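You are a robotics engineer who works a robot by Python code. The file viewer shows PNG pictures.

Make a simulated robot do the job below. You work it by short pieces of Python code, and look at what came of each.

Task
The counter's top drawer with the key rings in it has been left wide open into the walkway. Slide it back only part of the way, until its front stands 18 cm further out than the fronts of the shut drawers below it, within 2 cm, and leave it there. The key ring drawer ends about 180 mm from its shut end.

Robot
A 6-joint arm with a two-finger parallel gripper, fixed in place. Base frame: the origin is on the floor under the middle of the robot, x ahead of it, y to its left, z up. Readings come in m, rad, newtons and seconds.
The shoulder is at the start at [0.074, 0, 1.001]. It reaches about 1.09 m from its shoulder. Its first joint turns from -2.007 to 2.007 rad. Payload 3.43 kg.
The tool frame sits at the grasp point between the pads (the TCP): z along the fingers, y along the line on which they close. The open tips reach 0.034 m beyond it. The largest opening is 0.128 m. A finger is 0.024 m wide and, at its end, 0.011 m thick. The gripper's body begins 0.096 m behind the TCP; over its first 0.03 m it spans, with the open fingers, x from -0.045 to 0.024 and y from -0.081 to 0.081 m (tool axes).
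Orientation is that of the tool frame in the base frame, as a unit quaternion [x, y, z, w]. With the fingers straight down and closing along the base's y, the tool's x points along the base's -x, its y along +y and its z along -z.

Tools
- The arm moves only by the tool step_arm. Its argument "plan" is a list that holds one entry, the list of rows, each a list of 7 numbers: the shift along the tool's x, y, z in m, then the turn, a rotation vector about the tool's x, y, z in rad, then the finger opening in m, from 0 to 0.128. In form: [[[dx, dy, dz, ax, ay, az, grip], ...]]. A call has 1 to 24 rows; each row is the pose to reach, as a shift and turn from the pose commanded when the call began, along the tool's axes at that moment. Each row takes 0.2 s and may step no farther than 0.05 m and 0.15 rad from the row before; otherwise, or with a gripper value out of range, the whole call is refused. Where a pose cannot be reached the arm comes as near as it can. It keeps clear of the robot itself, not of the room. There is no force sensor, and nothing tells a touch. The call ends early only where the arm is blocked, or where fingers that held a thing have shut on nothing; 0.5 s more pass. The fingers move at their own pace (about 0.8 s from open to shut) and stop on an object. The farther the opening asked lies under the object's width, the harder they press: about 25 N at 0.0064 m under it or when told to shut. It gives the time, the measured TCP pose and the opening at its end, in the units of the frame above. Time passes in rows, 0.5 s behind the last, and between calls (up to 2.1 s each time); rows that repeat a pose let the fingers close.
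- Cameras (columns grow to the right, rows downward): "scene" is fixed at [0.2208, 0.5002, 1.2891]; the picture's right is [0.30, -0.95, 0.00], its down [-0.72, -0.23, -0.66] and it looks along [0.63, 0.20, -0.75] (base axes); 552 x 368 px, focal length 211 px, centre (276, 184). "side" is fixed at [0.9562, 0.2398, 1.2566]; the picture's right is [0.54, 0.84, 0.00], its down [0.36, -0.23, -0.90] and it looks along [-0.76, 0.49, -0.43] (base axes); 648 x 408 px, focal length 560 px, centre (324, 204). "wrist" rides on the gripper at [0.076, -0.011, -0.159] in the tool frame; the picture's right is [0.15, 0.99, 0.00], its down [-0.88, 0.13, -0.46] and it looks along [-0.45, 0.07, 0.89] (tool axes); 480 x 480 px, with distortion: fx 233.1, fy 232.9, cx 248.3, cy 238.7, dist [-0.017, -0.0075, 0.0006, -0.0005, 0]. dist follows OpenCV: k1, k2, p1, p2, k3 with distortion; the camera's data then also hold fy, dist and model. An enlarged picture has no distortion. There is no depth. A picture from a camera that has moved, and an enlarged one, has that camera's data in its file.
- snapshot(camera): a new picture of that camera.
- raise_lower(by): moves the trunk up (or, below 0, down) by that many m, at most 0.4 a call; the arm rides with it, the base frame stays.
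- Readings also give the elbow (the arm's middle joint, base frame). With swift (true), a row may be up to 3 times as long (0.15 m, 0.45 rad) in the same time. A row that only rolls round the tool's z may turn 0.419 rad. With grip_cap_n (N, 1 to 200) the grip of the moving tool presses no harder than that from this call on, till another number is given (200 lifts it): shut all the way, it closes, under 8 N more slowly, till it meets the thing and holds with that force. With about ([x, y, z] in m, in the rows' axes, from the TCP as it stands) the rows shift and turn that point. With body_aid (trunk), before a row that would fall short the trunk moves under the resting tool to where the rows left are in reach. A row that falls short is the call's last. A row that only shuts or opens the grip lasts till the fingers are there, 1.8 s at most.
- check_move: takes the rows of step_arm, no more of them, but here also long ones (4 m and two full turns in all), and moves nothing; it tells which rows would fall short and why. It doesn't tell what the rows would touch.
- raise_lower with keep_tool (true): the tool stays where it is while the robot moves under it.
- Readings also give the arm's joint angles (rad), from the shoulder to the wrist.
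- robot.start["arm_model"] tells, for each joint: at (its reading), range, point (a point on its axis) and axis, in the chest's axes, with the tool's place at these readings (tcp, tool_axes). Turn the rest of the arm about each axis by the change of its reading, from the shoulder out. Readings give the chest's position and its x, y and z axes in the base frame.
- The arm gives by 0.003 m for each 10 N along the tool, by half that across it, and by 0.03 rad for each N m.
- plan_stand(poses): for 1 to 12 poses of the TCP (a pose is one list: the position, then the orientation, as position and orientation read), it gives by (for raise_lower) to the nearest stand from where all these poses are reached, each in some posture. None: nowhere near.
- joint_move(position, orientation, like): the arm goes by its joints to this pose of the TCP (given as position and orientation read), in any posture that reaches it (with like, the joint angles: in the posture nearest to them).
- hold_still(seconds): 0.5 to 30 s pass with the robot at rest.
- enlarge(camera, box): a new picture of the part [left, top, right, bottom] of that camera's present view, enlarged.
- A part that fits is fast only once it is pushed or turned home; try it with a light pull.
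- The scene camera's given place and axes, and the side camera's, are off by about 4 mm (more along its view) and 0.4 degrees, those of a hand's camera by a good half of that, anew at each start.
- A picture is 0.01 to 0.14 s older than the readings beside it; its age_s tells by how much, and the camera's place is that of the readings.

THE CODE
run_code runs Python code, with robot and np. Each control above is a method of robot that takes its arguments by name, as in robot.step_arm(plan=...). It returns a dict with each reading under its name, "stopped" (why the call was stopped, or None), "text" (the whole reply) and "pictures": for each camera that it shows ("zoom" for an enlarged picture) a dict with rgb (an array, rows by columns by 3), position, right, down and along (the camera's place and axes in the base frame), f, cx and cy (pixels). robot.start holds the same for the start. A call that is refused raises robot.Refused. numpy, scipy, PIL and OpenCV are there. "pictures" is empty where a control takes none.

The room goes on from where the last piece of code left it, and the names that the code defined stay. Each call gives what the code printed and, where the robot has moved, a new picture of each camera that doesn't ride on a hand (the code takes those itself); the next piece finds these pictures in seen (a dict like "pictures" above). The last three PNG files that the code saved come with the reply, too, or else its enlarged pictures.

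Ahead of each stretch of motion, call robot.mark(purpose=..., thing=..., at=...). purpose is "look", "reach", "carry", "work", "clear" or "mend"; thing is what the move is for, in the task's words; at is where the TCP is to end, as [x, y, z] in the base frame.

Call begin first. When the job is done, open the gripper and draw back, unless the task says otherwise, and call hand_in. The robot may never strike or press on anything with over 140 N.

Request:
begin()

```text
The code runs in /workdir/runs/start0.
time_s: 0.0
position: [0.3689, 0.3948, 1.0259]
orientation: [0.0, 1.0, 0.0, -0.001]
opening: 0.1279
joint angles: [-0.93, 0.122, 0.0, 1.873, 0.0, 1.147, 0.93]
elbow: [0.1295, 0.074, 1.4122]
trunk travel left (down, up): [-0.516, 0.274]
chest position: [0.0746, 0.0004, 1.0008]
chest axes: [[1.0, 0.0, 0.0], [0.0, 1.0, -0.0001], [0.0, 0.0001, 1.0]]
at 0 s; pictures: scene, side
```

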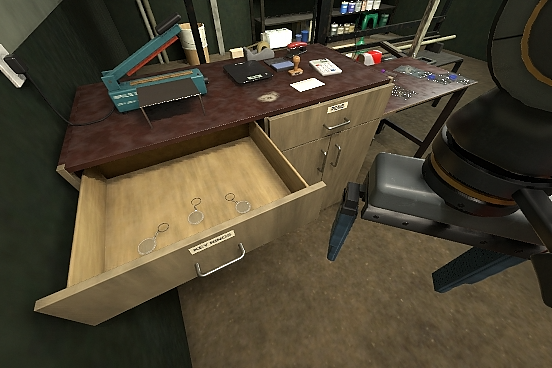

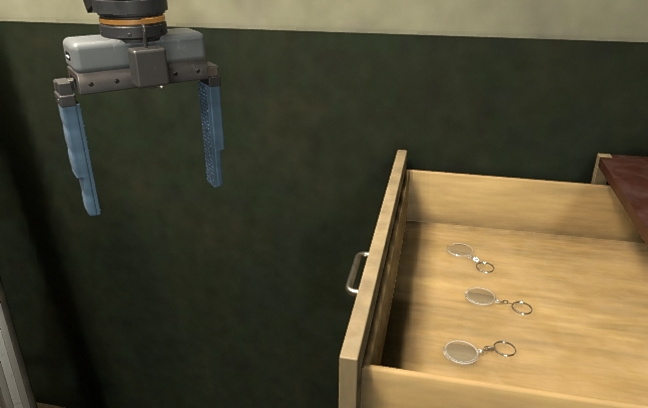

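```python
from PIL import Image
import cv2
print(robot.start.keys())
print(robot.start['arm_model'])
P0={}
for c in ['scene','side','wrist']:
    r=robot.snapshot(camera=c)
    p=r['pictures'][c]; P0[c]=p
    print(c,{k:v for k,v in p.items() if k!='rgb'})
    Image.fromarray(p['rgb']).resize((p['rgb'].shape[1]*2,p['rgb'].shape[0]*2),Image.LANCZOS).save(c+'.png')
```

```text
dict_keys(['stopped', 'text', 'time_s', 'position', 'orientation', 'opening', 'joint angles', 'elbow', 'trunk travel left (down, up)', 'chest position', 'chest axes', 'pictures', 'arm_model'])
{'at': [-0.93044, 0.12217, 0.0, 1.87239, 0.0, 1.14703, 0.93044], 'range': [[-1.95477, 1.95477], [-0.31416, 2.70526], [0.0, 0.0], [0.03491, 2.56563], [-2.86234, 2.86234], [-2.00713, 2.00713], [-3.00197, 3.00197]], 'point': [[0.0, -0.0001, -0.0999], [0.0, -0.0001, 0.0001], [0.0092, 0.0122, 0.1252], [0.0549, 0.0736, 0.412], [0.1382, 0.1854, 0.3941], [0.2937, 0.3942, 0.2767], [0.2937, 0.3942, 0.2067]], 'axis': [[0.0, 0.0001, -1.0], [-0.8019, 0.5974, 0.0], [0.0, 0.0, 0.0], [-0.8019, 0.5974, 0.0], [0.5446, 0.731, -0.4112], [-0.8019, 0.5974, 0.0], [0.0, 0.0, -1.0]], 'slides': [False, False, False, False, False, False, False], 'tcp': [0.2937, 0.3942, 0.0257], 'tool_axes': [[-1.0, -0.0001, 0.0], [-0.0001, 1.0, 0.0], [0.0, 0.0, -1.0]]}
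scene {'position': array([0.2208, 0.5002, 1.2891]), 'right': array([ 0.3009, -0.9536,  0.    ]), 'down': array([-0.7164, -0.2261, -0.66  ]), 'along': array([ 0.6294,  0.1986, -0.7512]), 'f': 211.0, 'cx': 276.0, 'cy': 184.0, 'age_s': 0.042}
side {'position': array([0.9562, 0.2398, 1.2566]), 'right': array([0.5415, 0.8407, 0.    ]), 'down': array([ 0.3596, -0.2316, -0.9039]), 'along': array([-0.7599,  0.4895, -0.4277]), 'f': 560.5, 'cx': 324.0, 'cy': 204.0, 'age_s': 0.027}
wrist {'position': array([0.2914, 0.3829, 1.1866]), 'right': array([-0.1464,  0.9892, -0.0014]), 'down': array([0.8799, 0.1309, 0.4567]), 'along': array([ 0.452 ,  0.0657, -0.8896]), 'f': 233.1, 'cx': 248.3, 'cy': 238.7, 'fy': 232.9, 'dist': array([-0.017 , -0.0075,  0.0006, -0.0005,  0.    ]), 'model': 'radial', 'age_s': 0.024}
at 0 s; pictures: scene.png, side.png, wrist.png
```

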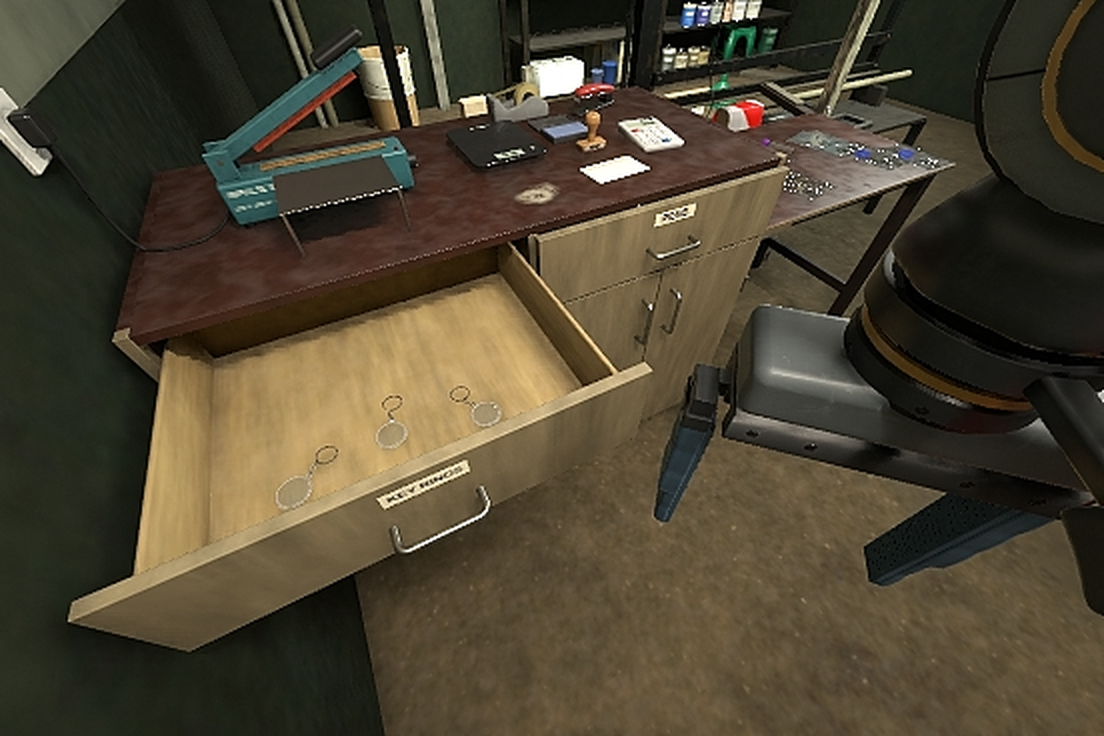

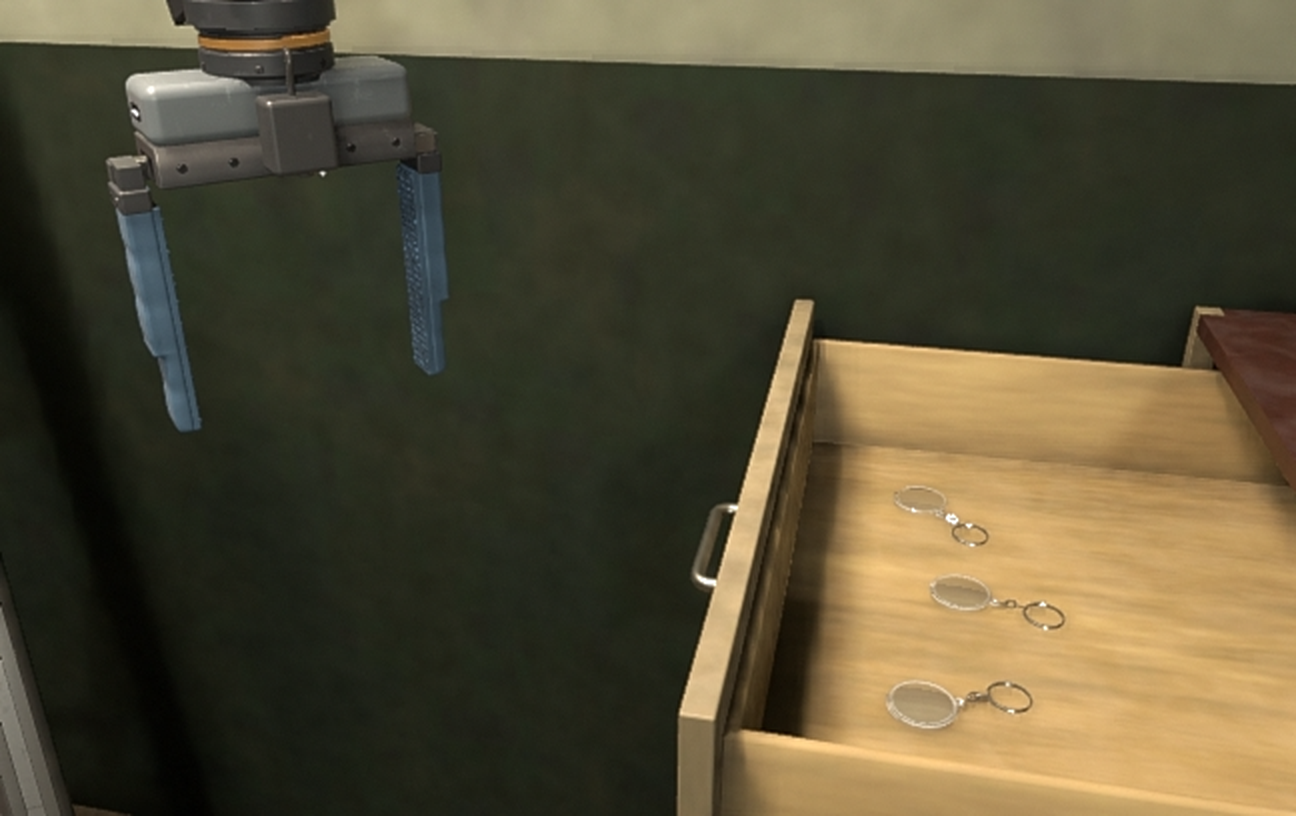

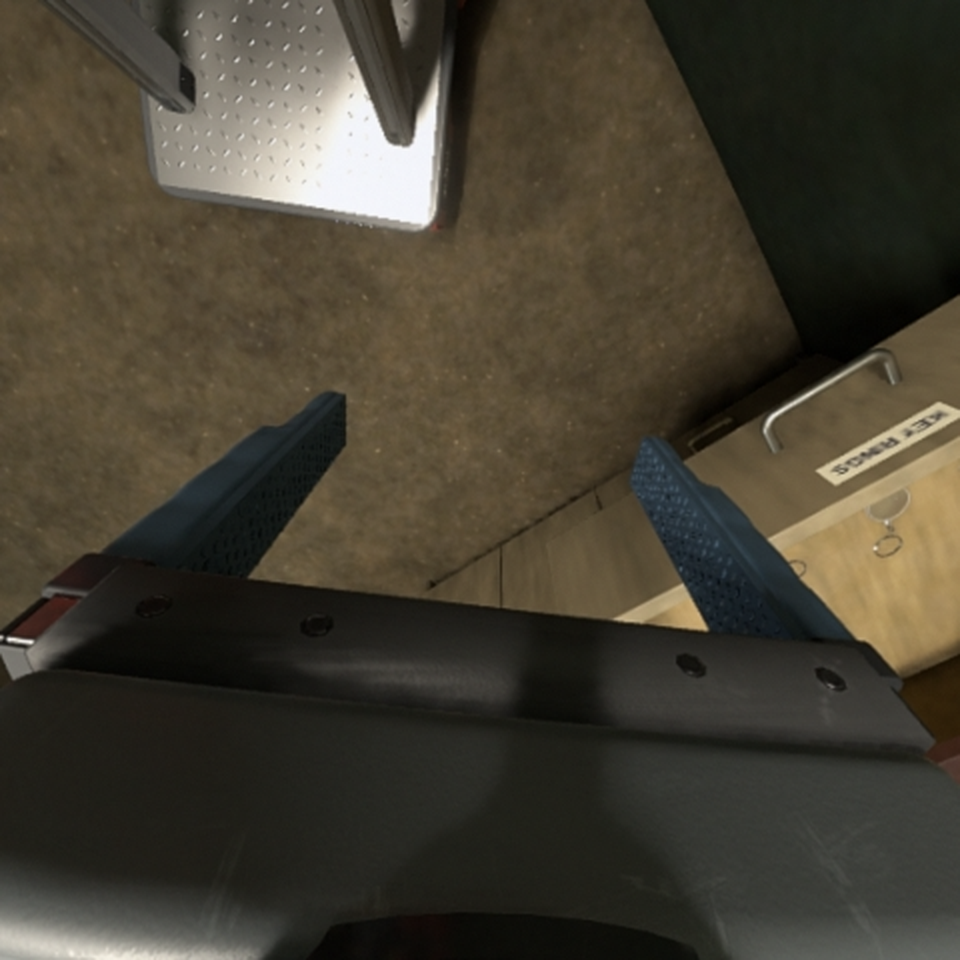

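```python
Z={}
def zoom(name,cam,box):
    r=robot.enlarge(camera=cam,box=box)
    p=r['pictures']['zoom']; Z[name]=p
    print(name,p['rgb'].shape,{k:v for k,v in p.items() if k!='rgb'})
    Image.fromarray(p['rgb']).save(name+'.png')
zoom('a','scene',[20,140,160,340])
zoom('b','scene',[240,70,400,230])
zoom('c','scene',[170,210,270,300])
```

```text
a (368, 552, 3) {'position': array([0.2208, 0.5002, 1.2891]), 'right': array([ 0.3009, -0.9536,  0.    ]), 'down': array([-0.7164, -0.2261, -0.66  ]), 'along': array([ 0.6294,  0.1986, -0.7512]), 'f': 388.3, 'cx': 507.8, 'cy': 81.0, 'age_s': 0.042}
b (368, 552, 3) {'position': array([0.2208, 0.5002, 1.2891]), 'right': array([ 0.3009, -0.9536,  0.    ]), 'down': array([-0.7164, -0.2261, -0.66  ]), 'along': array([ 0.6294,  0.1986, -0.7512]), 'f': 485.4, 'cx': 174.8, 'cy': 262.2, 'age_s': 0.042}
c (368, 552, 3) {'position': array([0.2208, 0.5002, 1.2891]), 'right': array([ 0.3009, -0.9536,  0.    ]), 'down': array([-0.7164, -0.2261, -0.66  ]), 'along': array([ 0.6294,  0.1986, -0.7512]), 'f': 862.9, 'cx': 505.0, 'cy': -106.3, 'age_s': 0.042}
at 0 s; pictures: a.png, b.png, c.png
```

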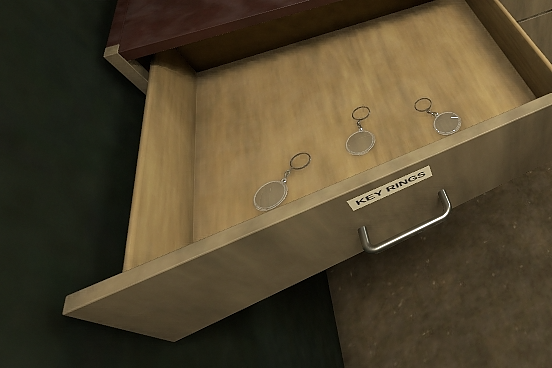

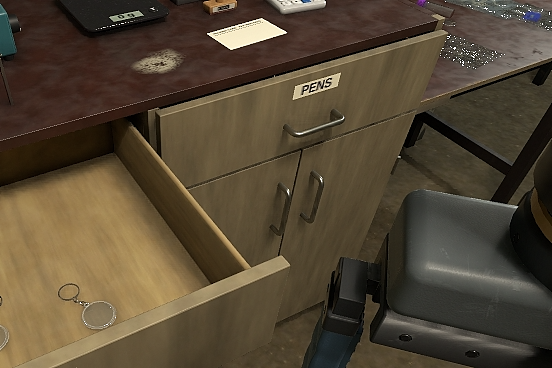

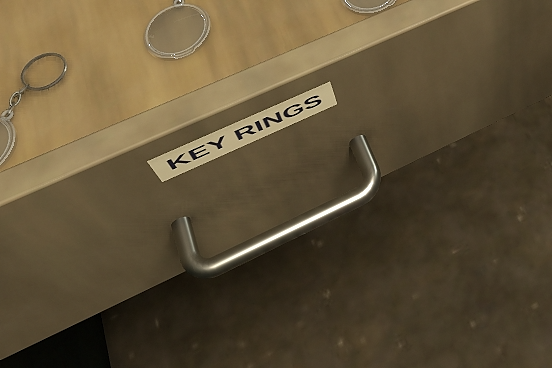

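```python
zoom('d','side',[320,230,440,408])
zoom('e','side',[370,130,450,210])
zoom('f','side',[560,130,648,250])
```

```text
d (408, 648, 3) {'position': array([0.9562, 0.2398, 1.2566]), 'right': array([0.5415, 0.8407, 0.    ]), 'down': array([ 0.3596, -0.2316, -0.9039]), 'along': array([-0.7599,  0.4895, -0.4277]), 'f': 1284.7, 'cx': 195.6, 'cy': -59.6, 'age_s': 0.027}
e (408, 648, 3) {'position': array([0.9562, 0.2398, 1.2566]), 'right': array([0.5415, 0.8407, 0.    ]), 'down': array([ 0.3596, -0.2316, -0.9039]), 'along': array([-0.7599,  0.4895, -0.4277]), 'f': 2858.5, 'cx': -114.6, 'cy': 377.4, 'age_s': 0.027}
f (408, 648, 3) {'position': array([0.9562, 0.2398, 1.2566]), 'right': array([0.5415, 0.8407, 0.    ]), 'down': array([ 0.3596, -0.2316, -0.9039]), 'along': array([-0.7599,  0.4895, -0.4277]), 'f': 1905.7, 'cx': -453.6, 'cy': 251.6, 'age_s': 0.027}
at 0 s; pictures: d.png, e.png, f.png
```

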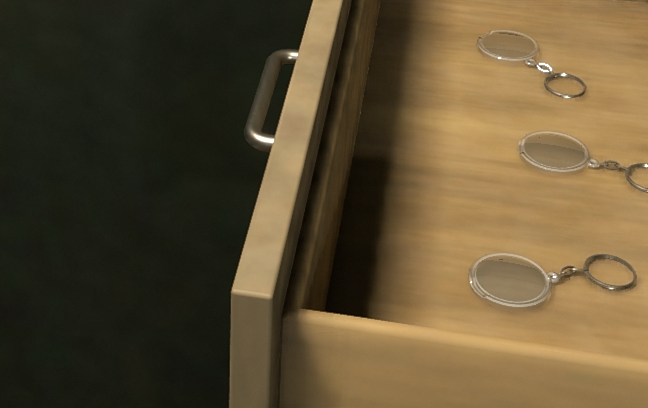

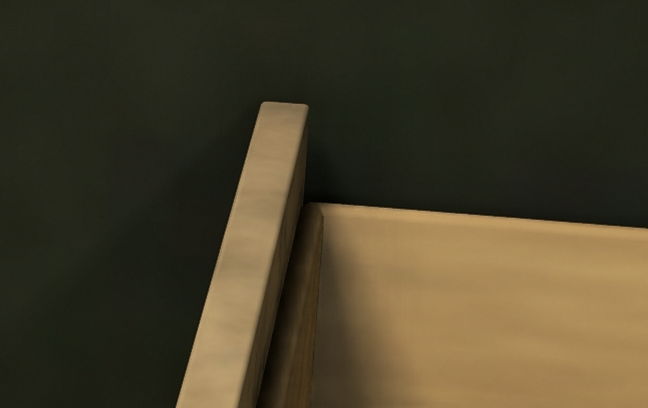

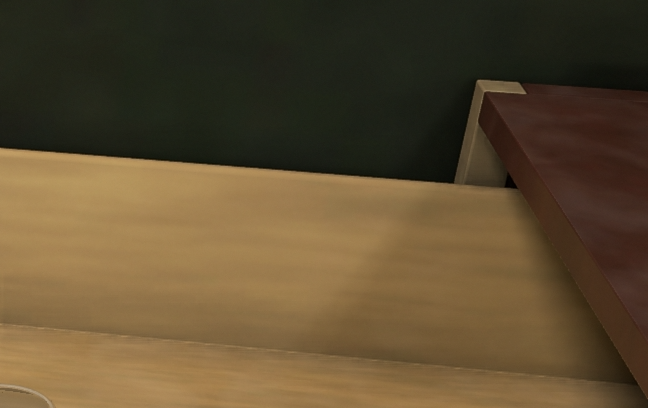

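```python
zoom('g','scene',[20,280,110,340])
zoom('h','scene',[280,160,370,220])
zoom('i','scene',[230,100,320,160])
```

```text
g (368, 552, 3) {'position': array([0.2208, 0.5002, 1.2891]), 'right': array([ 0.3009, -0.9536,  0.    ]), 'down': array([-0.7164, -0.2261, -0.66  ]), 'along': array([ 0.6294,  0.1986, -0.7512]), 'f': 1294.3, 'cx': 1570.1, 'cy': -588.8, 'age_s': 0.042}
h (368, 552, 3) {'position': array([0.2208, 0.5002, 1.2891]), 'right': array([ 0.3009, -0.9536,  0.    ]), 'down': array([-0.7164, -0.2261, -0.66  ]), 'along': array([ 0.6294,  0.1986, -0.7512]), 'f': 1294.3, 'cx': -24.5, 'cy': 147.2, 'age_s': 0.042}
i (368, 552, 3) {'position': array([0.2208, 0.5002, 1.2891]), 'right': array([ 0.3009, -0.9536,  0.    ]), 'down': array([-0.7164, -0.2261, -0.66  ]), 'along': array([ 0.6294,  0.1986, -0.7512]), 'f': 1294.3, 'cx': 282.1, 'cy': 515.2, 'age_s': 0.042}
at 0 s; pictures: g.png, h.png, i.png
```

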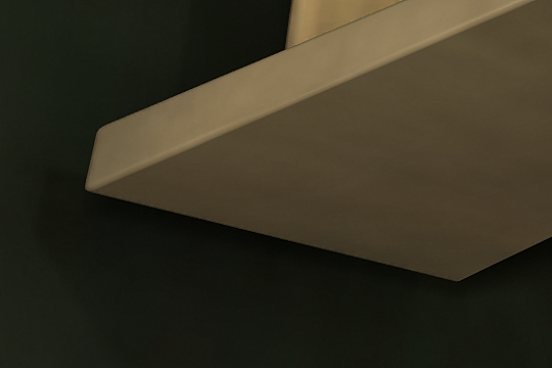

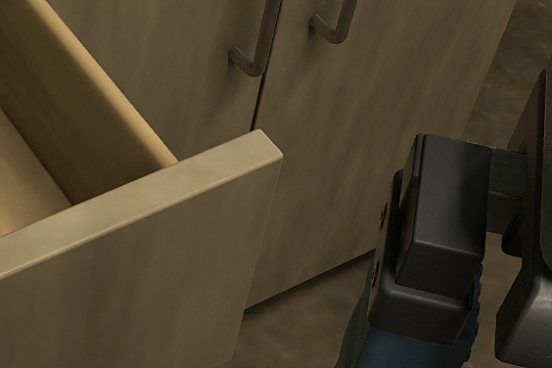

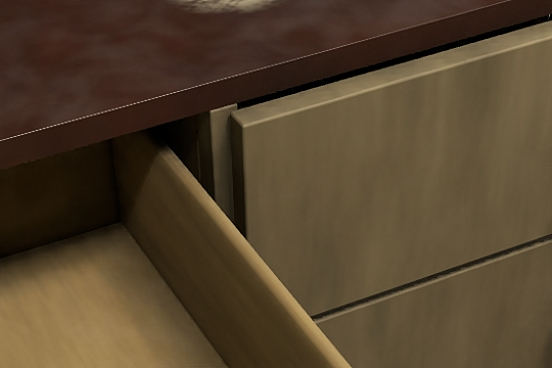

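```python
zoom('j','scene',[40,145,130,205])
zoom('k','scene',[320,65,410,125])
zoom('l','wrist',[300,130,480,310])
```

```text
j (368, 552, 3) {'position': array([0.2208, 0.5002, 1.2891]), 'right': array([ 0.3009, -0.9536,  0.    ]), 'down': array([-0.7164, -0.2261, -0.66  ]), 'along': array([ 0.6294,  0.1986, -0.7512]), 'f': 1294.3, 'cx': 1447.5, 'cy': 239.2, 'age_s': 0.042}
k (368, 552, 3) {'position': array([0.2208, 0.5002, 1.2891]), 'right': array([ 0.3009, -0.9536,  0.    ]), 'down': array([-0.7164, -0.2261, -0.66  ]), 'along': array([ 0.6294,  0.1986, -0.7512]), 'f': 1294.3, 'cx': -269.9, 'cy': 729.9, 'age_s': 0.042}
l (480, 480, 3) {'position': array([0.2914, 0.3829, 1.1866]), 'right': array([-0.1464,  0.9892, -0.0014]), 'down': array([0.8799, 0.1309, 0.4567]), 'along': array([ 0.452 ,  0.0657, -0.8896]), 'f': 592.4, 'cx': -131.6, 'cy': 290.3, 'age_s': 0.024}
at 0 s; pictures: j.png, k.png, l.png
```

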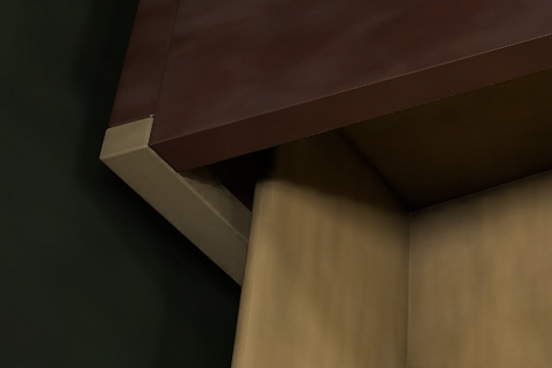

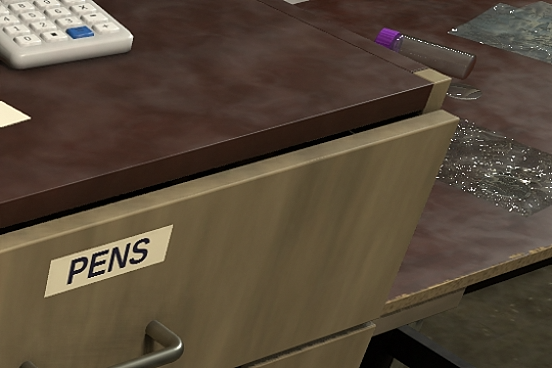

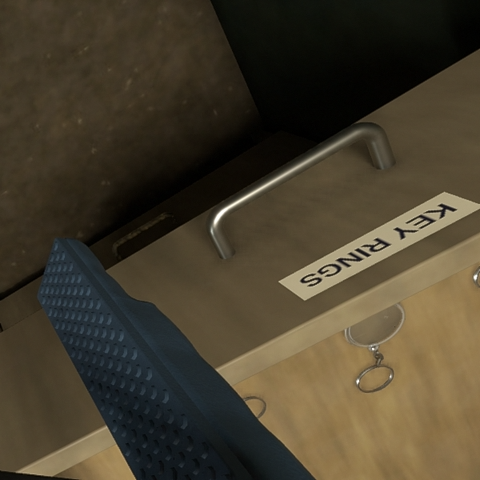

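```python
np.set_printoptions(precision=4,suppress=True)
def ray(p,u,v):
    if isinstance(p,str): p=Z[p]
    d=p['along']+p['right']*(u-p['cx'])/p['f']+p['down']*(v-p['cy'])/p['f']
    return np.array(p['position']),d/np.linalg.norm(d)
def tri(*rs):
    A=np.zeros((3,3));b=np.zeros(3)
    for o,d in rs:
        M=np.eye(3)-np.outer(d,d);A+=M;b+=M@o
    x=np.linalg.solve(A,b)
    return x,[round(float(np.linalg.norm(np.cross(x-o,d))),4) for o,d in rs]
def onz(r,z):
    o,d=r;return o+d*(z-o[2])/d[2]
def proj(p,x):
    if isinstance(p,str): p=Z[p]
    d=np.array(x)-p['position'];z=d@p['along']
    return np.array([p['cx']+p['f']*(d@p['right'])/z,p['cy']+p['f']*(d@p['down'])/z])
FL=tri(ray('g',86,188),ray('e',261,101));print('front left outer',FL)
FLi=tri(ray('g',99,128),ray('e',309,104));print('front left inner',FLi)
FR=tri(ray('h',284,155),ray('d',231,291));print('front right outer',FR)
FRi=tri(ray('h',260,128),ray('d',273,297));print('front right inner',FRi)
CL=tri(ray('j',100,158),ray('f',477,80));print('carcass left outer',CL)
CL2=tri(ray('j',149,145),ray('f',485,93));print('carcass left 2',CL2)
CL3=tri(ray('j',153,117),ray('f',526,94));print('carcass left 3',CL3)
print('label',tri(ray('c',147,160),ray('l',480,207)),tri(ray('c',162,182),ray('l',444,192)),tri(ray('c',330,81),ray('l',304,300)),tri(ray('c',337,104),ray('l',278,281)))
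print('handle feet',tri(ray('c',181,222),ray('l',385,163)),tri(ray('c',358,141),ray('l',227,254)))
print('handle corners',tri(ray('c',199,268),ray('l',370,130),ray('d',277,58)),tri(ray('c',374,188),ray('l',215,215),ray('d',254,137)))
z=(FL[0][2]+FR[0][2])/2
t=FR[0]-FL[0];print(np.linalg.norm(t),np.degrees(np.arctan2(t[1],t[0])))
for zz in [z-.005,z,z+.005]:
    a=onz(ray('g',86,188),zz);b=onz(ray('h',284,155),zz);c=onz(ray('i',243,124),zz);d=onz(ray('k',459,118),zz)
    t=(b-a)/np.linalg.norm(b-a);n=np.array([-t[1],t[0],0])
    print(a,b,c,d,t,(d-c)/np.linalg.norm(d-c),np.linalg.norm(b-a),np.linalg.norm(d-c),(c-b)@n,(d-b)@n,(c-b)@t,(CL[0]-FL[0])@n)
```

```text
front left outer (array([0.1703, 0.9124, 0.885 ]), [0.0037, 0.0037])
front left inner (array([0.1821, 0.9256, 0.8843]), [0.0043, 0.0043])
front right outer (array([0.5973, 0.4863, 0.8827]), [0.0025, 0.0025])
front right inner (array([0.6101, 0.4987, 0.8824]), [0.0031, 0.0031])
carcass left outer (array([0.4214, 1.1685, 0.9018]), [0.0054, 0.0054])
carcass left 2 (array([0.4339, 1.1569, 0.9009]), [0.0052, 0.0052])
carcass left 3 (array([0.4476, 1.1712, 0.9015]), [0.0055, 0.0055])
label (array([0.3461, 0.7277, 0.8769]), [0.0028, 0.0028]) (array([0.3445, 0.7253, 0.8556]), [0.003, 0.003]) (array([0.4131, 0.658 , 0.8794]), [0.0029, 0.0029]) (array([0.4127, 0.6577, 0.8549]), [0.003, 0.003])
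handle feet (array([0.341 , 0.7281, 0.8059]), [0.0026, 0.0026]) (array([0.4159, 0.6532, 0.8064]), [0.0035, 0.0035])
handle corners (array([0.3248, 0.7143, 0.7928]), [0.0045, 0.0044, 0.0013]) (array([0.3964, 0.6412, 0.7917]), [0.0055, 0.0027, 0.0031])
0.6033315415188939 -44.93796283148378
[0.1687 0.9137 0.8788] [0.5994 0.4839 0.8788] [0.8431 0.7201 0.8788] [1.2835 0.2839 0.8788] [ 0.7078 -0.7065  0.    ] [ 0.7105 -0.7037  0.    ] 0.6084239430028994 0.6198566264734745 0.33939936969996776 0.34176846871203126 0.005605434895553051 0.3586003538365979
[0.1694 0.9087 0.8838] [0.5947 0.4841 0.8838] [0.8355 0.7174 0.8838] [1.2705 0.2865 0.8838] [ 0.7078 -0.7065  0.    ] [ 0.7105 -0.7037  0.    ] 0.6010089944419599 0.6123023461836924 0.3352630616258318 0.3376032880934922 0.005537120668458379 0.35860035383659794
[0.17   0.9036 0.8888] [0.5901 0.4843 0.8888] [0.8279 0.7148 0.8888] [1.2576 0.2892 0.8888] [ 0.7078 -0.7065  0.    ] [ 0.7105 -0.7037  0.    ] 0.5935940458810206 0.6047480658939105 0.3311267535516959 0.33343810747495306 0.005468806441363478 0.35860035383659794
at 0 s; pictures: none, as the robot has not moved
```

```python
from scipy.optimize import least_squares
from scipy.spatial.transform import Rotation as Rot, Slerp
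camof={**{k:0 for k in 'abcghijk'},**{k:1 for k in 'def'},'l':2}
names=['ox','oy','yaw','zt','w','th','op','gap','cs','cn','cz','hz','hl','hs','ls','lz1','lz2']
x0=np.array([.383,.698,np.radians(45),.884,.603,.018,.338,.004,-.303,.358,.902,.8,.052,.03,.048,.875,.853])
def W(q,s,d,z):
    n=np.array([np.cos(q['yaw']),np.sin(q['yaw']),0]);t=np.array([n[1],-n[0],0])
    return np.array([q['ox'],q['oy'],z])+s*t+d*n
def cam(k,x):
    p=dict(Z[k]);e=x[len(names)+6*camof[k]:][:6]
    M=np.array([p['right'],p['down'],p['along']]).T
    p['position']=p['position']+M@e[:3]
    M=M@Rot.from_rotvec(e[3:]).as_matrix()
    p['right'],p['down'],p['along']=M.T
    return p
obs=[(lambda q:(-q['w']/2,0,q['zt']),[('g',85,189),('e',261,101)]),
(lambda q:(-q['w']/2,q['th'],q['zt']),[('g',99,127),('e',310,104)]),
(lambda q:(q['w']/2,0,q['zt']),[('h',284,155),('d',231,291)]),
(lambda q:(q['w']/2,q['th'],q['zt']),[('h',260,128),('d',273,297)]),
(lambda q:(q['w']/2+q['gap'],q['op'],q['zt']),[('i',243,124)]),
(lambda q:(q['w']*1.5+q['gap'],q['op'],q['zt']),[('k',459,118)]),
(lambda q:(q['cs'],q['cn'],q['cz']),[('j',100,158),('f',477,80)]),
(lambda q:(q['w']+q['gap']-q['cs'],q['cn'],q['cz']),[('k',451,79)]),
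(lambda q:(-q['ls'],0,q['lz1']),[('c',147,160)]),
(lambda q:(-q['ls'],0,q['lz2']),[('c',162,182),('l',444,192)]),
(lambda q:(q['ls'],0,q['lz1']),[('c',330,81),('l',304,300)]),
(lambda q:(q['ls'],0,q['lz2']),[('c',337,104),('l',278,281)]),
(lambda q:(-q['hl'],0,q['hz']),[('c',181,222),('l',385,163)]),
(lambda q:(q['hl'],0,q['hz']),[('c',358,141),('l',227,254)])]
lines=[(lambda q:((-.03,-q['hs'],q['hz']),(.03,-q['hs'],q['hz'])),[('c',240,254),('c',340,206),('l',250,190),('l',330,146),('d',269,80),('d',259,112)])]
def res(x):
    q=dict(zip(names,x));r=[]
    for f,os in obs:
        X=W(q,*f(q))
        for k,u,v in os: r+=list((proj(cam(k,x),X)-[u,v])/1.5)
    for f,os in lines:
        A,B=[W(q,*a) for a in f(q)]
        for k,u,v in os:
            a=proj(cam(k,x),A);b=proj(cam(k,x),B);d=(b-a)/np.linalg.norm(b-a)
            r.append((d[0]*(v-a[1])-d[1]*(u-a[0]))/1.5)
    sg=np.array([.003,.003,.005,.005,.005,.005])
    r+=list(x[len(names):]/np.r_[sg,sg,sg*.6]); r.append((q['gap']-.004)/.002)
    return np.array(r)
S=least_squares(res,np.r_[x0,np.zeros(18)],x_scale=.01)
sd=np.sqrt(np.diag(np.linalg.inv(S.jac.T@S.jac)))
for a,b,c in zip(names,S.x,sd):print(a,round(b,4),round(c,4))
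print(S.x[len(names):].reshape(3,6),S.cost,np.abs(S.fun).max())
Q=dict(zip(names,S.x))
zoom('m','scene',[285,70,330,100])
zoom('n','wrist',[200,160,420,320])
```

```text
ox 0.3839 0.002
oy 0.7044 0.0027
yaw 0.7843 0.0029
zt 0.8834 0.0029
w 0.6108 0.0045
th 0.0178 0.0004
op 0.3404 0.0028
gap 0.0048 0.0011
cs -0.3073 0.0024
cn 0.3597 0.0028
cz 0.9029 0.003
hz 0.7874 0.0034
hl 0.0554 0.0006
hs 0.0344 0.0006
ls 0.0502 0.0005
lz1 0.8663 0.003
lz2 0.8401 0.0031
[[ 0.0001 -0.0048 -0.0019  0.0001 -0.0078  0.0032]
 [-0.0006  0.0006  0.0013 -0.001   0.0021  0.0011]
 [-0.     -0.0013  0.0014  0.0013 -0.0007 -0.0011]] 7.189219931809913 1.599539153744868
m (368, 552, 3) {'position': array([0.2208, 0.5002, 1.2891]), 'right': array([ 0.3009, -0.9536,  0.    ]), 'down': array([-0.7164, -0.2261, -0.66  ]), 'along': array([ 0.6294,  0.1986, -0.7512]), 'f': 2588.6, 'cx': -110.4, 'cy': 1398.4, 'age_s': 0.042}
n (480, 480, 3) {'position': array([0.2914, 0.3829, 1.1866]), 'right': array([-0.1464,  0.9892, -0.0014]), 'down': array([0.8799, 0.1309, 0.4567]), 'along': array([ 0.452 ,  0.0657, -0.8896]), 'f': 501.6, 'cx': 104.1, 'cy': 237.3, 'age_s': 0.024}
at 0 s; pictures: m.png, n.png
```

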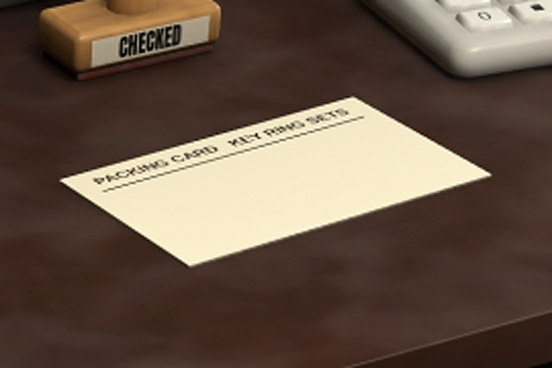

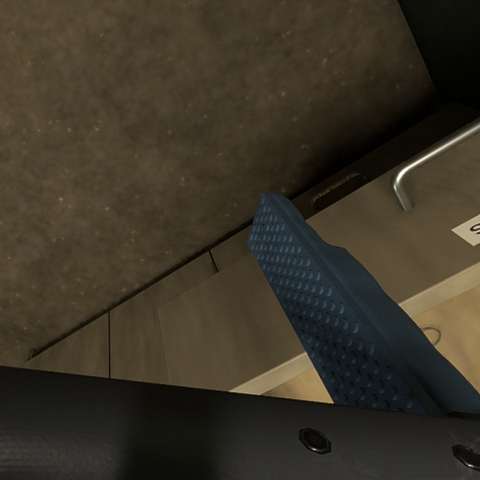

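```python
am=robot.start['arm_model'];chest=np.array(robot.start['chest position'])
def fk(j):
    R=np.eye(3);T=np.zeros(3);pts=[]
    for i in range(7):
        a=np.array(am['axis'][i]);p=np.array(am['point'][i]);pts.append(R@p+T+chest)
        Ri=Rot.from_rotvec(a*(j[i]-am['at'][i])).as_matrix()
        T=T+R@(p-Ri@p);R=R@Ri
    return R@np.array(am['tcp'])+T+chest,R@np.array(am['tool_axes']).T,pts
def ik(p,R,j0):
    def f(j):
        a,b,_=fk(j);return np.r_[a-p,.3*Rot.from_matrix(b.T@R.as_matrix()).as_rotvec(),j[2]]
    return least_squares(f,j0).x
n=np.array([np.cos(Q['yaw']),np.sin(Q['yaw']),0]);t=np.array([n[1],-n[0],0]);up=np.array([0,0,1.])
bar=W(Q,0,-Q['hs'],Q['hz'])
def ori(pd):
    a=np.radians(pd);z=np.cos(a)*n-np.sin(a)*up;y=np.sin(a)*n+np.cos(a)*up
    return Rot.from_matrix(np.array([np.cross(y,z),y,z]).T)
def rows(p0,R0,poses):
    return [[*map(float,R0.inv().apply(p-p0)),*map(float,(R0.inv()*R).as_rotvec()),float(g)] for p,R,g in poses]
def ease(N): 
    u=np.arange(1,N+1)/N;return (1-np.cos(np.pi*u))/2
p0=np.array(robot.start['position']);R0=Rot.from_quat(robot.start['orientation'])
for pd in [20,30]:
    Rg=ori(pd);zg=Rg.apply([0,0,1]);pg=bar-.018*zg;pre=pg-.055*zg
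    sl=Slerp([0,1],Rot.concatenate([R0,Rg]))
    poses=[(p0+(pre-p0)*s,sl(s),.128+(.04-.128)*s) for s in ease(16)]
    allp=poses+[(pg,Rg,.04),(pg+.08*n,Rg,.04),(pg+.16*n,Rg,.04)]
    j=np.array(am['at']);print(pd,pre,pg)
    for i,(p,R,g) in enumerate(allp):
        j=ik(p,R,j)
        if i%3==0 or i>14: print(j,fk(j)[2][3],fk(j)[2][5])
    print(robot.check_move(plan=[rows(p0,R0,allp)])['text'])
```

```text
20 [0.3109 0.6317 0.8123] [0.3475 0.6682 0.7935]
[-0.9311  0.1228  0.      1.8783  0.005   1.13    0.9357] [0.1296 0.0743 1.4127] [0.3677 0.3943 1.2748]
[-0.9684  0.1069  0.      1.9828  0.0395  0.8723  1.0463] [0.1231 0.0709 1.4142] [0.3412 0.3882 1.2415]
[-1.0725  0.1416 -0.      2.1631 -0.0486  0.3363  1.3957] [0.1223 0.088  1.4109] [0.2845 0.3862 1.1601]
[-1.2386  0.3433 -0.      2.2604 -2.451   0.3729  4.1252] [0.1333 0.1705 1.3826] [0.215  0.4071 1.0429]
[-1.3759  0.6119 -0.      2.1895 -2.4595  0.8443  4.4356] [0.1278 0.2699 1.3212] [0.1624 0.4453 0.9389]
[-1.4226  0.7243  0.      2.1233 -2.4095  0.9931  4.5049] [0.1202 0.3059 1.2883] [0.144  0.4651 0.8982]
[-1.3625  0.8093 -0.      1.9887 -2.4543  0.9432  4.483 ] [0.1433 0.3254 1.2611] [0.1806 0.5016 0.8794]
[-1.2871  0.8889 -0.      1.7762 -2.4741  0.8208  4.4055] [0.1731 0.3382 1.2338] [0.2372 0.5581 0.8794]
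[-1.228   0.9913  0.      1.5273 -2.4524  0.6873  4.3066] [0.2003 0.3525 1.1966] [0.2938 0.6146 0.8794]
would fall short: row 9, 10, 11, 12, 13, 14, 15, 16, 17, 18, 19 (row 9: joint 6 at its end (1 is at the shoulder); short by 0.012 m and 0.052 rad; another posture of the arm reaches the last pose; with body_aid the robot looks for a place from which the rows are in reach)
30 [0.3148 0.6355 0.8239] [0.3485 0.6691 0.7964]
[-0.9313  0.1238  0.      1.8768  0.0045  1.1322  0.9363] [0.1298 0.0746 1.4126] [0.3679 0.3947 1.2749]
[-0.9704  0.12   -0.      1.9596  0.0325  0.908   1.057 ] [0.126  0.0754 1.413 ] [0.3445 0.3946 1.2443]
[-1.0711  0.1605 -0.      2.1017 -0.0348  0.4502  1.3902] [0.1262 0.0948 1.409 ] [0.2937 0.4018 1.1728]
[-1.2223  0.3225 -0.      2.1831 -1.9218  0.2134  3.5929] [0.1333 0.162  1.3863] [0.2298 0.4275 1.0727]
[-1.3488  0.5365  0.      2.1386 -2.3129  0.5926  4.2579] [0.1296 0.2441 1.341 ] [0.1793 0.4641 0.9842]
[-1.3935  0.63   -0.      2.0915 -2.3018  0.7284  4.3542] [0.124  0.2765 1.3162] [0.1609 0.482  0.9494]
[-1.342   0.7374 -0.      1.9633 -2.3482  0.6985  4.3536] [0.1455 0.3049 1.2842] [0.1946 0.5156 0.9219]
[-1.2712  0.8309 -0.      1.7424 -2.3186  0.5856  4.2393] [0.1743 0.3231 1.2538] [0.2512 0.5721 0.9219]
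[-1.2153  0.9466  0.      1.4831 -2.2101  0.4677  4.0622] [0.2015 0.3423 1.2131] [0.3079 0.6286 0.9219]
would fall short: row 10, 11, 12, 13, 14, 15, 16, 17, 18, 19 (row 10: joint 6 at its end (1 is at the shoulder); short by 0.016 m and 0.07 rad; another posture of the arm reaches the last pose; with body_aid the robot looks for a place from which the rows are in reach)
at 0 s; pictures: scene, side
```

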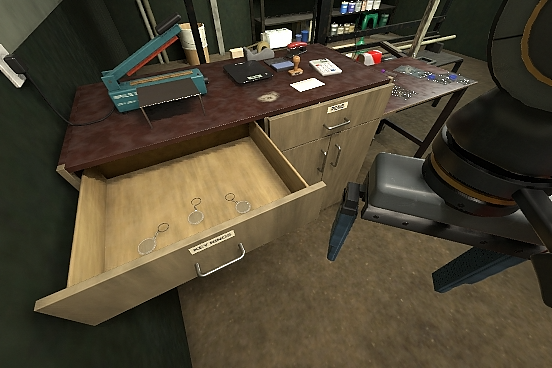

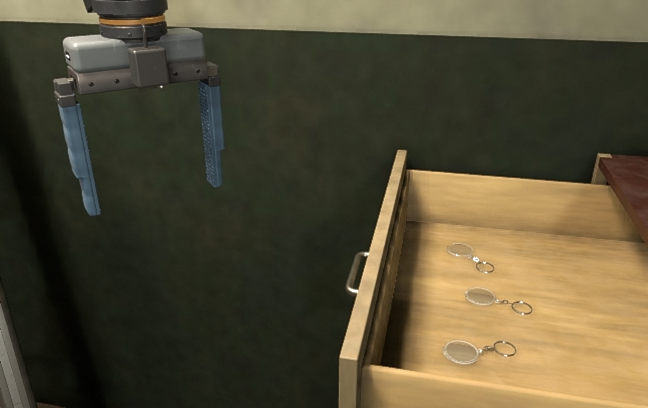

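```python
Rg=ori(20);zg=Rg.apply([0,0,1]);pg=bar-.018*zg;pre=pg-.075*zg
j0=np.array(am['at']);jpre=ik(pre,Rg,np.array([-1.42,.72,0,2.12,.73,-.99,1.36]));print(jpre,pre)
O=W(Q,0,0,0)
def sdz(p): return np.array([(p-O)@t,(p-O)@n,p[2]])
for s in np.linspace(0,1,11):
    p,R,pts=fk(j0+(jpre-j0)*s)
    print(round(s,1),sdz(p),sdz(p+R@[0,.075,.034]),sdz(p+R@[0,-.075,.034]),sdz(p+R@[.076,-.011,-.159]),pts[5])
j=jpre
for p in [pg,pg+.08*n,pg+.16*n]:
    j=ik(p,Rg,j);print(j)
```

```text
[-1.4472  0.6938  0.      2.1696  0.7521 -1.0095  1.3698] [0.2976 0.6184 0.8192]
0.0 [ 0.2083 -0.2299  1.0265] [ 0.1552 -0.1769  0.9925] [ 0.2614 -0.2828  0.9925] [ 0.1625 -0.2914  1.1855] [0.3683 0.3946 1.2775]
0.1 [ 0.1601 -0.1954  0.989 ] [ 0.1064 -0.1374  0.966 ] [ 0.2081 -0.2455  0.9447] [ 0.1255 -0.2735  1.1435] [0.3532 0.4177 1.2374]
0.2 [ 0.1144 -0.1665  0.9561] [ 0.0623 -0.1039  0.9441] [ 0.1557 -0.2137  0.9027] [ 0.0883 -0.2594  1.104 ] [0.3347 0.4374 1.1973]
0.3 [ 0.0737 -0.1429  0.9272] [ 0.0253 -0.0763  0.9259] [ 0.1073 -0.1868  0.8661] [ 0.0526 -0.249   1.0668] [0.3135 0.4534 1.1573]
0.4 [ 0.0397 -0.1243  0.9017] [-0.0029 -0.0544  0.9106] [ 0.0653 -0.1642  0.8344] [ 0.0197 -0.2421  1.0318] [0.29   0.4655 1.1179]
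0.5 [ 0.0137 -0.1106  0.8793] [-0.0217 -0.0386  0.8975] [ 0.0315 -0.1456  0.8069] [-0.0091 -0.2386  0.9987] [0.2647 0.4736 1.0792]
0.6 [-0.0037 -0.1018  0.8596] [-0.0312 -0.0291  0.8867] [ 0.0071 -0.1308  0.7833] [-0.033  -0.2386  0.9674] [0.2381 0.4774 1.0415]
0.7 [-0.0128 -0.0983  0.8431] [-0.032  -0.0264  0.8785] [-0.0076 -0.1201  0.7639] [-0.0517 -0.2421  0.9379] [0.2109 0.4771 1.005 ]
0.8 [-0.0142 -0.1003  0.8303] [-0.0257 -0.0312  0.8737] [-0.0128 -0.1137  0.7491] [-0.0648 -0.2492  0.9105] [0.1836 0.4726 0.97  ]
0.9 [-0.0094 -0.108   0.822 ] [-0.0142 -0.0437  0.8732] [-0.0097 -0.112   0.7398] [-0.0727 -0.2602  0.8854] [0.1567 0.4641 0.9366]
1.0 [ 0.     -0.1218  0.8192] [ 0.     -0.0642  0.878 ] [ 0.     -0.1155  0.7371] [-0.076  -0.275   0.8632] [0.1307 0.4518 0.905 ]
[-1.3624  0.8093  0.      1.989   0.6871 -0.9435  1.3416]
[-1.2871  0.8888  0.      1.7765  0.6672 -0.8211  1.2641]
[-1.2279  0.9913  0.      1.5276  0.6889 -0.6876  1.1652]
at 0 s; pictures: none, as the robot has not moved
```

```python
pre=pg-.09*zg;jpre=ik(pre,Rg,jpre);jpre[2]=0
robot.mark(purpose='reach',thing='handle of the key ring drawer',at=pg.tolist())
r=robot.joint_move(position=pre.tolist(),orientation=Rg.as_quat().tolist(),like=jpre.tolist())
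print(r['text'])
r=robot.snapshot(camera='wrist');last=r
Image.fromarray(r['pictures']['wrist']['rgb']).resize((960,960),Image.LANCZOS).save('w1.png')
c=proj(r['pictures']['wrist'],bar);print(c)
zoom('o','wrist',[int(c[0]-90),int(c[1]-90),int(c[0]+90),int(c[1]+90)])
for s in [-.03,0,.03]:print(proj(cam('l',S.x)|{k:Z['o'][k] for k in Z['o']},bar+s*t))
```

```text
Traceback (most recent call last):
  File "code10", line 4, in <module>
    r=robot.joint_move(position=pre.tolist(),orientation=Rg.as_quat().tolist(),like=jpre.tolist())
Refused: it found no way there; nothing moved
at 0 s; pictures: scene, side
```

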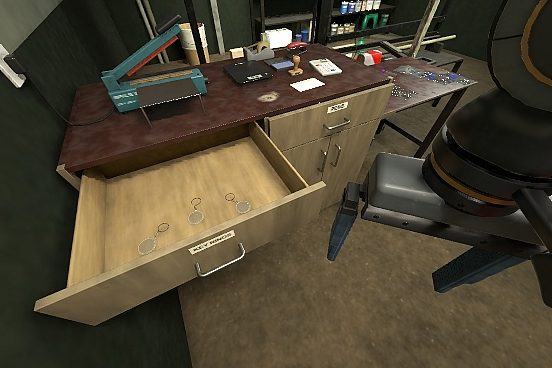

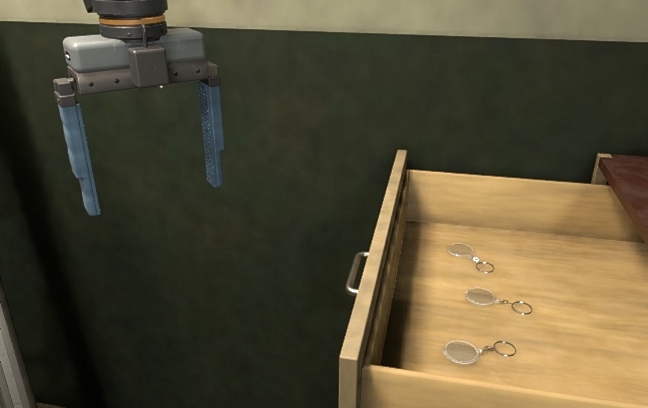

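```python
def jpath(pd,back=.055,N=20):
    Rg=ori(pd);zg=Rg.apply([0,0,1]);pg=bar-.018*zg;pre=pg-back*zg
    jp=ik(pre,Rg,np.array([-1.42,.72,0,2.12,.73,-.99,1.36]))
    poses=[]
    for s in np.arange(1,N+1)/N:
        p,R,_=fk(j0+(jp-j0)*s);poses.append((p,Rot.from_matrix(R),.04))
    return jp,poses,[(pg,Rg,.04),(pg+.08*n,Rg,.04),(pg+.16*n,Rg,.04)]
for pd in [10,20,30]:
    jp,a,b=jpath(pd);print(pd,jp,robot.check_move(plan=[rows(p0,R0,a+b)])['text'])
for pd in [45,55,65,75,85]:
    Rx=ori(pd);zx=Rx.apply([0,0,1]);px=bar-.02*zx;prx=px-.05*zx
    sl=Slerp([0,1],Rot.concatenate([R0,Rx]))
    allp=[(p0+(prx-p0)*s,sl(s),.04) for s in ease(16)]+[(px,Rx,.04),(px+.08*n,Rx,.04),(px+.16*n,Rx,.04)]
    j=j0
    for i,(p,R,g) in enumerate(allp):
        j=ik(p,R,j)
        if i>14:print(j)
    print(pd,robot.check_move(plan=[rows(p0,R0,allp)])['text'])
print(robot.plan_stand(poses=[[*p,*Rg.as_quat()] for p in [pre,pg,pg+.16*n]])['text'])
```

```text
10 [-1.4416  0.8447 -0.      2.1136  0.6861 -1.2526  1.4533] every row is in reach
20 [-1.4225  0.7243  0.      2.1236  0.7319 -0.9934  1.3635] every row is in reach
30 [-1.3935  0.6299 -0.      2.0918  0.8395 -0.7286  1.2128] every row is in reach
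[-1.336   0.563  -0.      1.9652 -1.797   0.3901  3.7961]
[-1.3032  0.6749  0.      1.8694 -1.8745  0.3763  3.8506]
[-1.2406  0.7899 -0.      1.6306 -1.6026  0.317   3.5093]
[-1.1908  0.9294  0.      1.3447 -1.1674  0.3089  3.016 ]
45 would fall short: row 12, 13, 14, 15, 16, 17, 18, 19 (row 12: joint 6 at its end (1 is at the shoulder); short by 0.009 m and 0.035 rad; another posture of the arm reaches the last pose; with body_aid the robot looks for a place from which the rows are in reach)
[-1.2966  0.563  -0.      1.843  -1.0037  0.3398  2.9793]
[-1.273   0.6731 -0.      1.7671 -1.0862  0.3092  3.0476]
[-1.2167  0.8032 -0.      1.51   -0.7626  0.3554  2.6628]
[-1.1715  0.9637 -0.      1.1914 -0.5066  0.4627  2.3542]
55 every row is in reach
[-1.2579  0.5999 -0.      1.691  -0.4185  0.4941  2.379 ]
[-1.2426  0.7009  0.      1.6386 -0.449   0.4453  2.4016]
[-1.1924  0.8481 -0.      1.3547 -0.3224  0.5579  2.2205]
[-1.1517  1.0404 -0.      0.9787 -0.2309  0.7254  2.0806]
65 every row is in reach
[-1.2216  0.6709 -0.      1.51   -0.1652  0.7295  2.1187]
[-1.2134  0.7569 -0.      1.4847 -0.1746  0.6684  2.1247]
[-1.1688  0.9267  0.      1.1592 -0.1336  0.8167  2.0353]
[-1.1322  1.1876  0.      0.6491 -0.1013  1.0603  1.9575]
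75 every row is in reach
[-1.1888  0.7744  0.      1.2964 -0.041   0.9909  1.9965]
[-1.1864  0.8402  0.      1.3039 -0.0429  0.9176  1.9977]
[-1.1467  1.0477 -0.      0.9037 -0.0345  1.1089  1.9474]
[-1.1139  1.4087  0.      0.1947 -0.0285  1.4185  1.9026]
85 would fall short: row 19 (row 19: the arm is stretched; short by 0.023 m and 0.0 rad; no clear posture reaches the last pose from here; it does with the tool turned by [0.524, 0.0, 0.035] rad about the base axes; with body_aid the robot looks for a place from which the rows are in reach)
by: 0.1
at 0 s; pictures: scene, side
```

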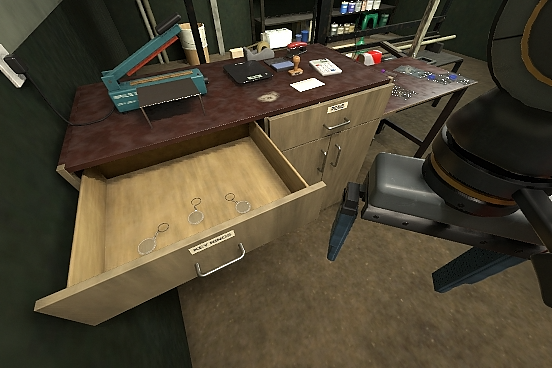

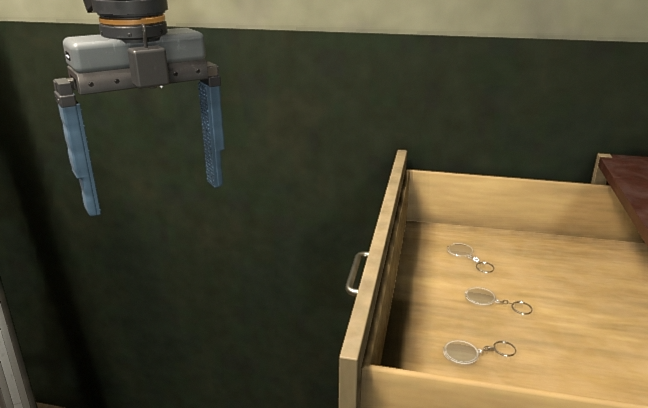

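```python
Rg=ori(20);zg=Rg.apply([0,0,1]);pg=bar-.018*zg;pre=pg-.055*zg
jp=ik(pre,Rg,np.array([-1.42,.72,0,2.12,.73,-.99,1.36]))
poses=[];dmax=-1
for s in ease(18):
    p,R,_=fk(j0+(jp-j0)*s);g=.128+(.04-.128)*min(1,s/.5)
    poses.append((p,Rot.from_matrix(R),g))
    dmax=max(dmax,max(sdz(p+R@[xx,g/2+.011,.034])[1] for xx in(-.012,.012)))
rw=rows(p0,R0,poses)
ck=robot.check_move(plan=[rows(p0,R0,poses+[(pg,Rg,.04),(pg+.16*n,Rg,.04)])])['text'];print(dmax,ck)
assert dmax<-.03 and 'every row' in ck
robot.mark(purpose='reach',thing='handle of the key ring drawer',at=pg.tolist())
r=robot.step_arm(plan=[rw]);print(r['text'],r['stopped']);print(pre,Rg.as_quat())
cur=(pre,Rg)
r=robot.snapshot(camera='wrist')
Image.fromarray(r['pictures']['wrist']['rgb']).resize((960,960),Image.LANCZOS).save('w1.png')
c=proj(r['pictures']['wrist'],bar);print(c)
zoom('o','wrist',[int(c[0]-90),int(c[1]-90),int(c[0]+90),int(c[1]+90)])
for s in [-.03,0,.03]:print(proj('o',bar+s*t))
for s in [-1,1]:print(proj('o',W(Q,s*Q['hl'],0,Q['hz'])))
```

```text
-0.036156433046491646 every row is in reach
time_s: 4.2
position: [0.3111, 0.632, 0.8125]
orientation: [0.313, 0.759, 0.527, 0.218]
opening: 0.0405
joint angles: [-1.419, 0.723, 0.0, 2.126, 0.726, -0.988, 1.363]
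elbow: [0.1216, 0.3087, 1.2906]
joints allow a turn about the tool's z of: [1.571, -4.363]
trunk travel left (down, up): [-0.516, 0.274]
chest position: [0.0746, 0.0005, 1.0008]
chest axes: [[1.0, 0.0, 0.0], [0.0, 1.0, -0.0001], [0.0, 0.0001, 1.0]] None
[0.3109 0.6317 0.8123] [0.3139 0.7566 0.5298 0.2198]
[247.827  201.0648]
o (480, 480, 3) {'position': array([0.1489, 0.5751, 0.8581]), 'right': array([0.1362, 0.3471, 0.9279]), 'down': array([ 0.3535, -0.8919,  0.2818]), 'along': array([ 0.9255,  0.2897, -0.2442]), 'f': 615.2, 'cx': 243.2, 'cy': 341.1, 'age_s': 0.049}
[253.9195 164.981 ]
[241.9517 241.7727]
[231.2418 310.4925]
[291.794   89.8204]
[249.3659 333.9786]
at 4 s; pictures: scene, side, w1.png, o.png
```

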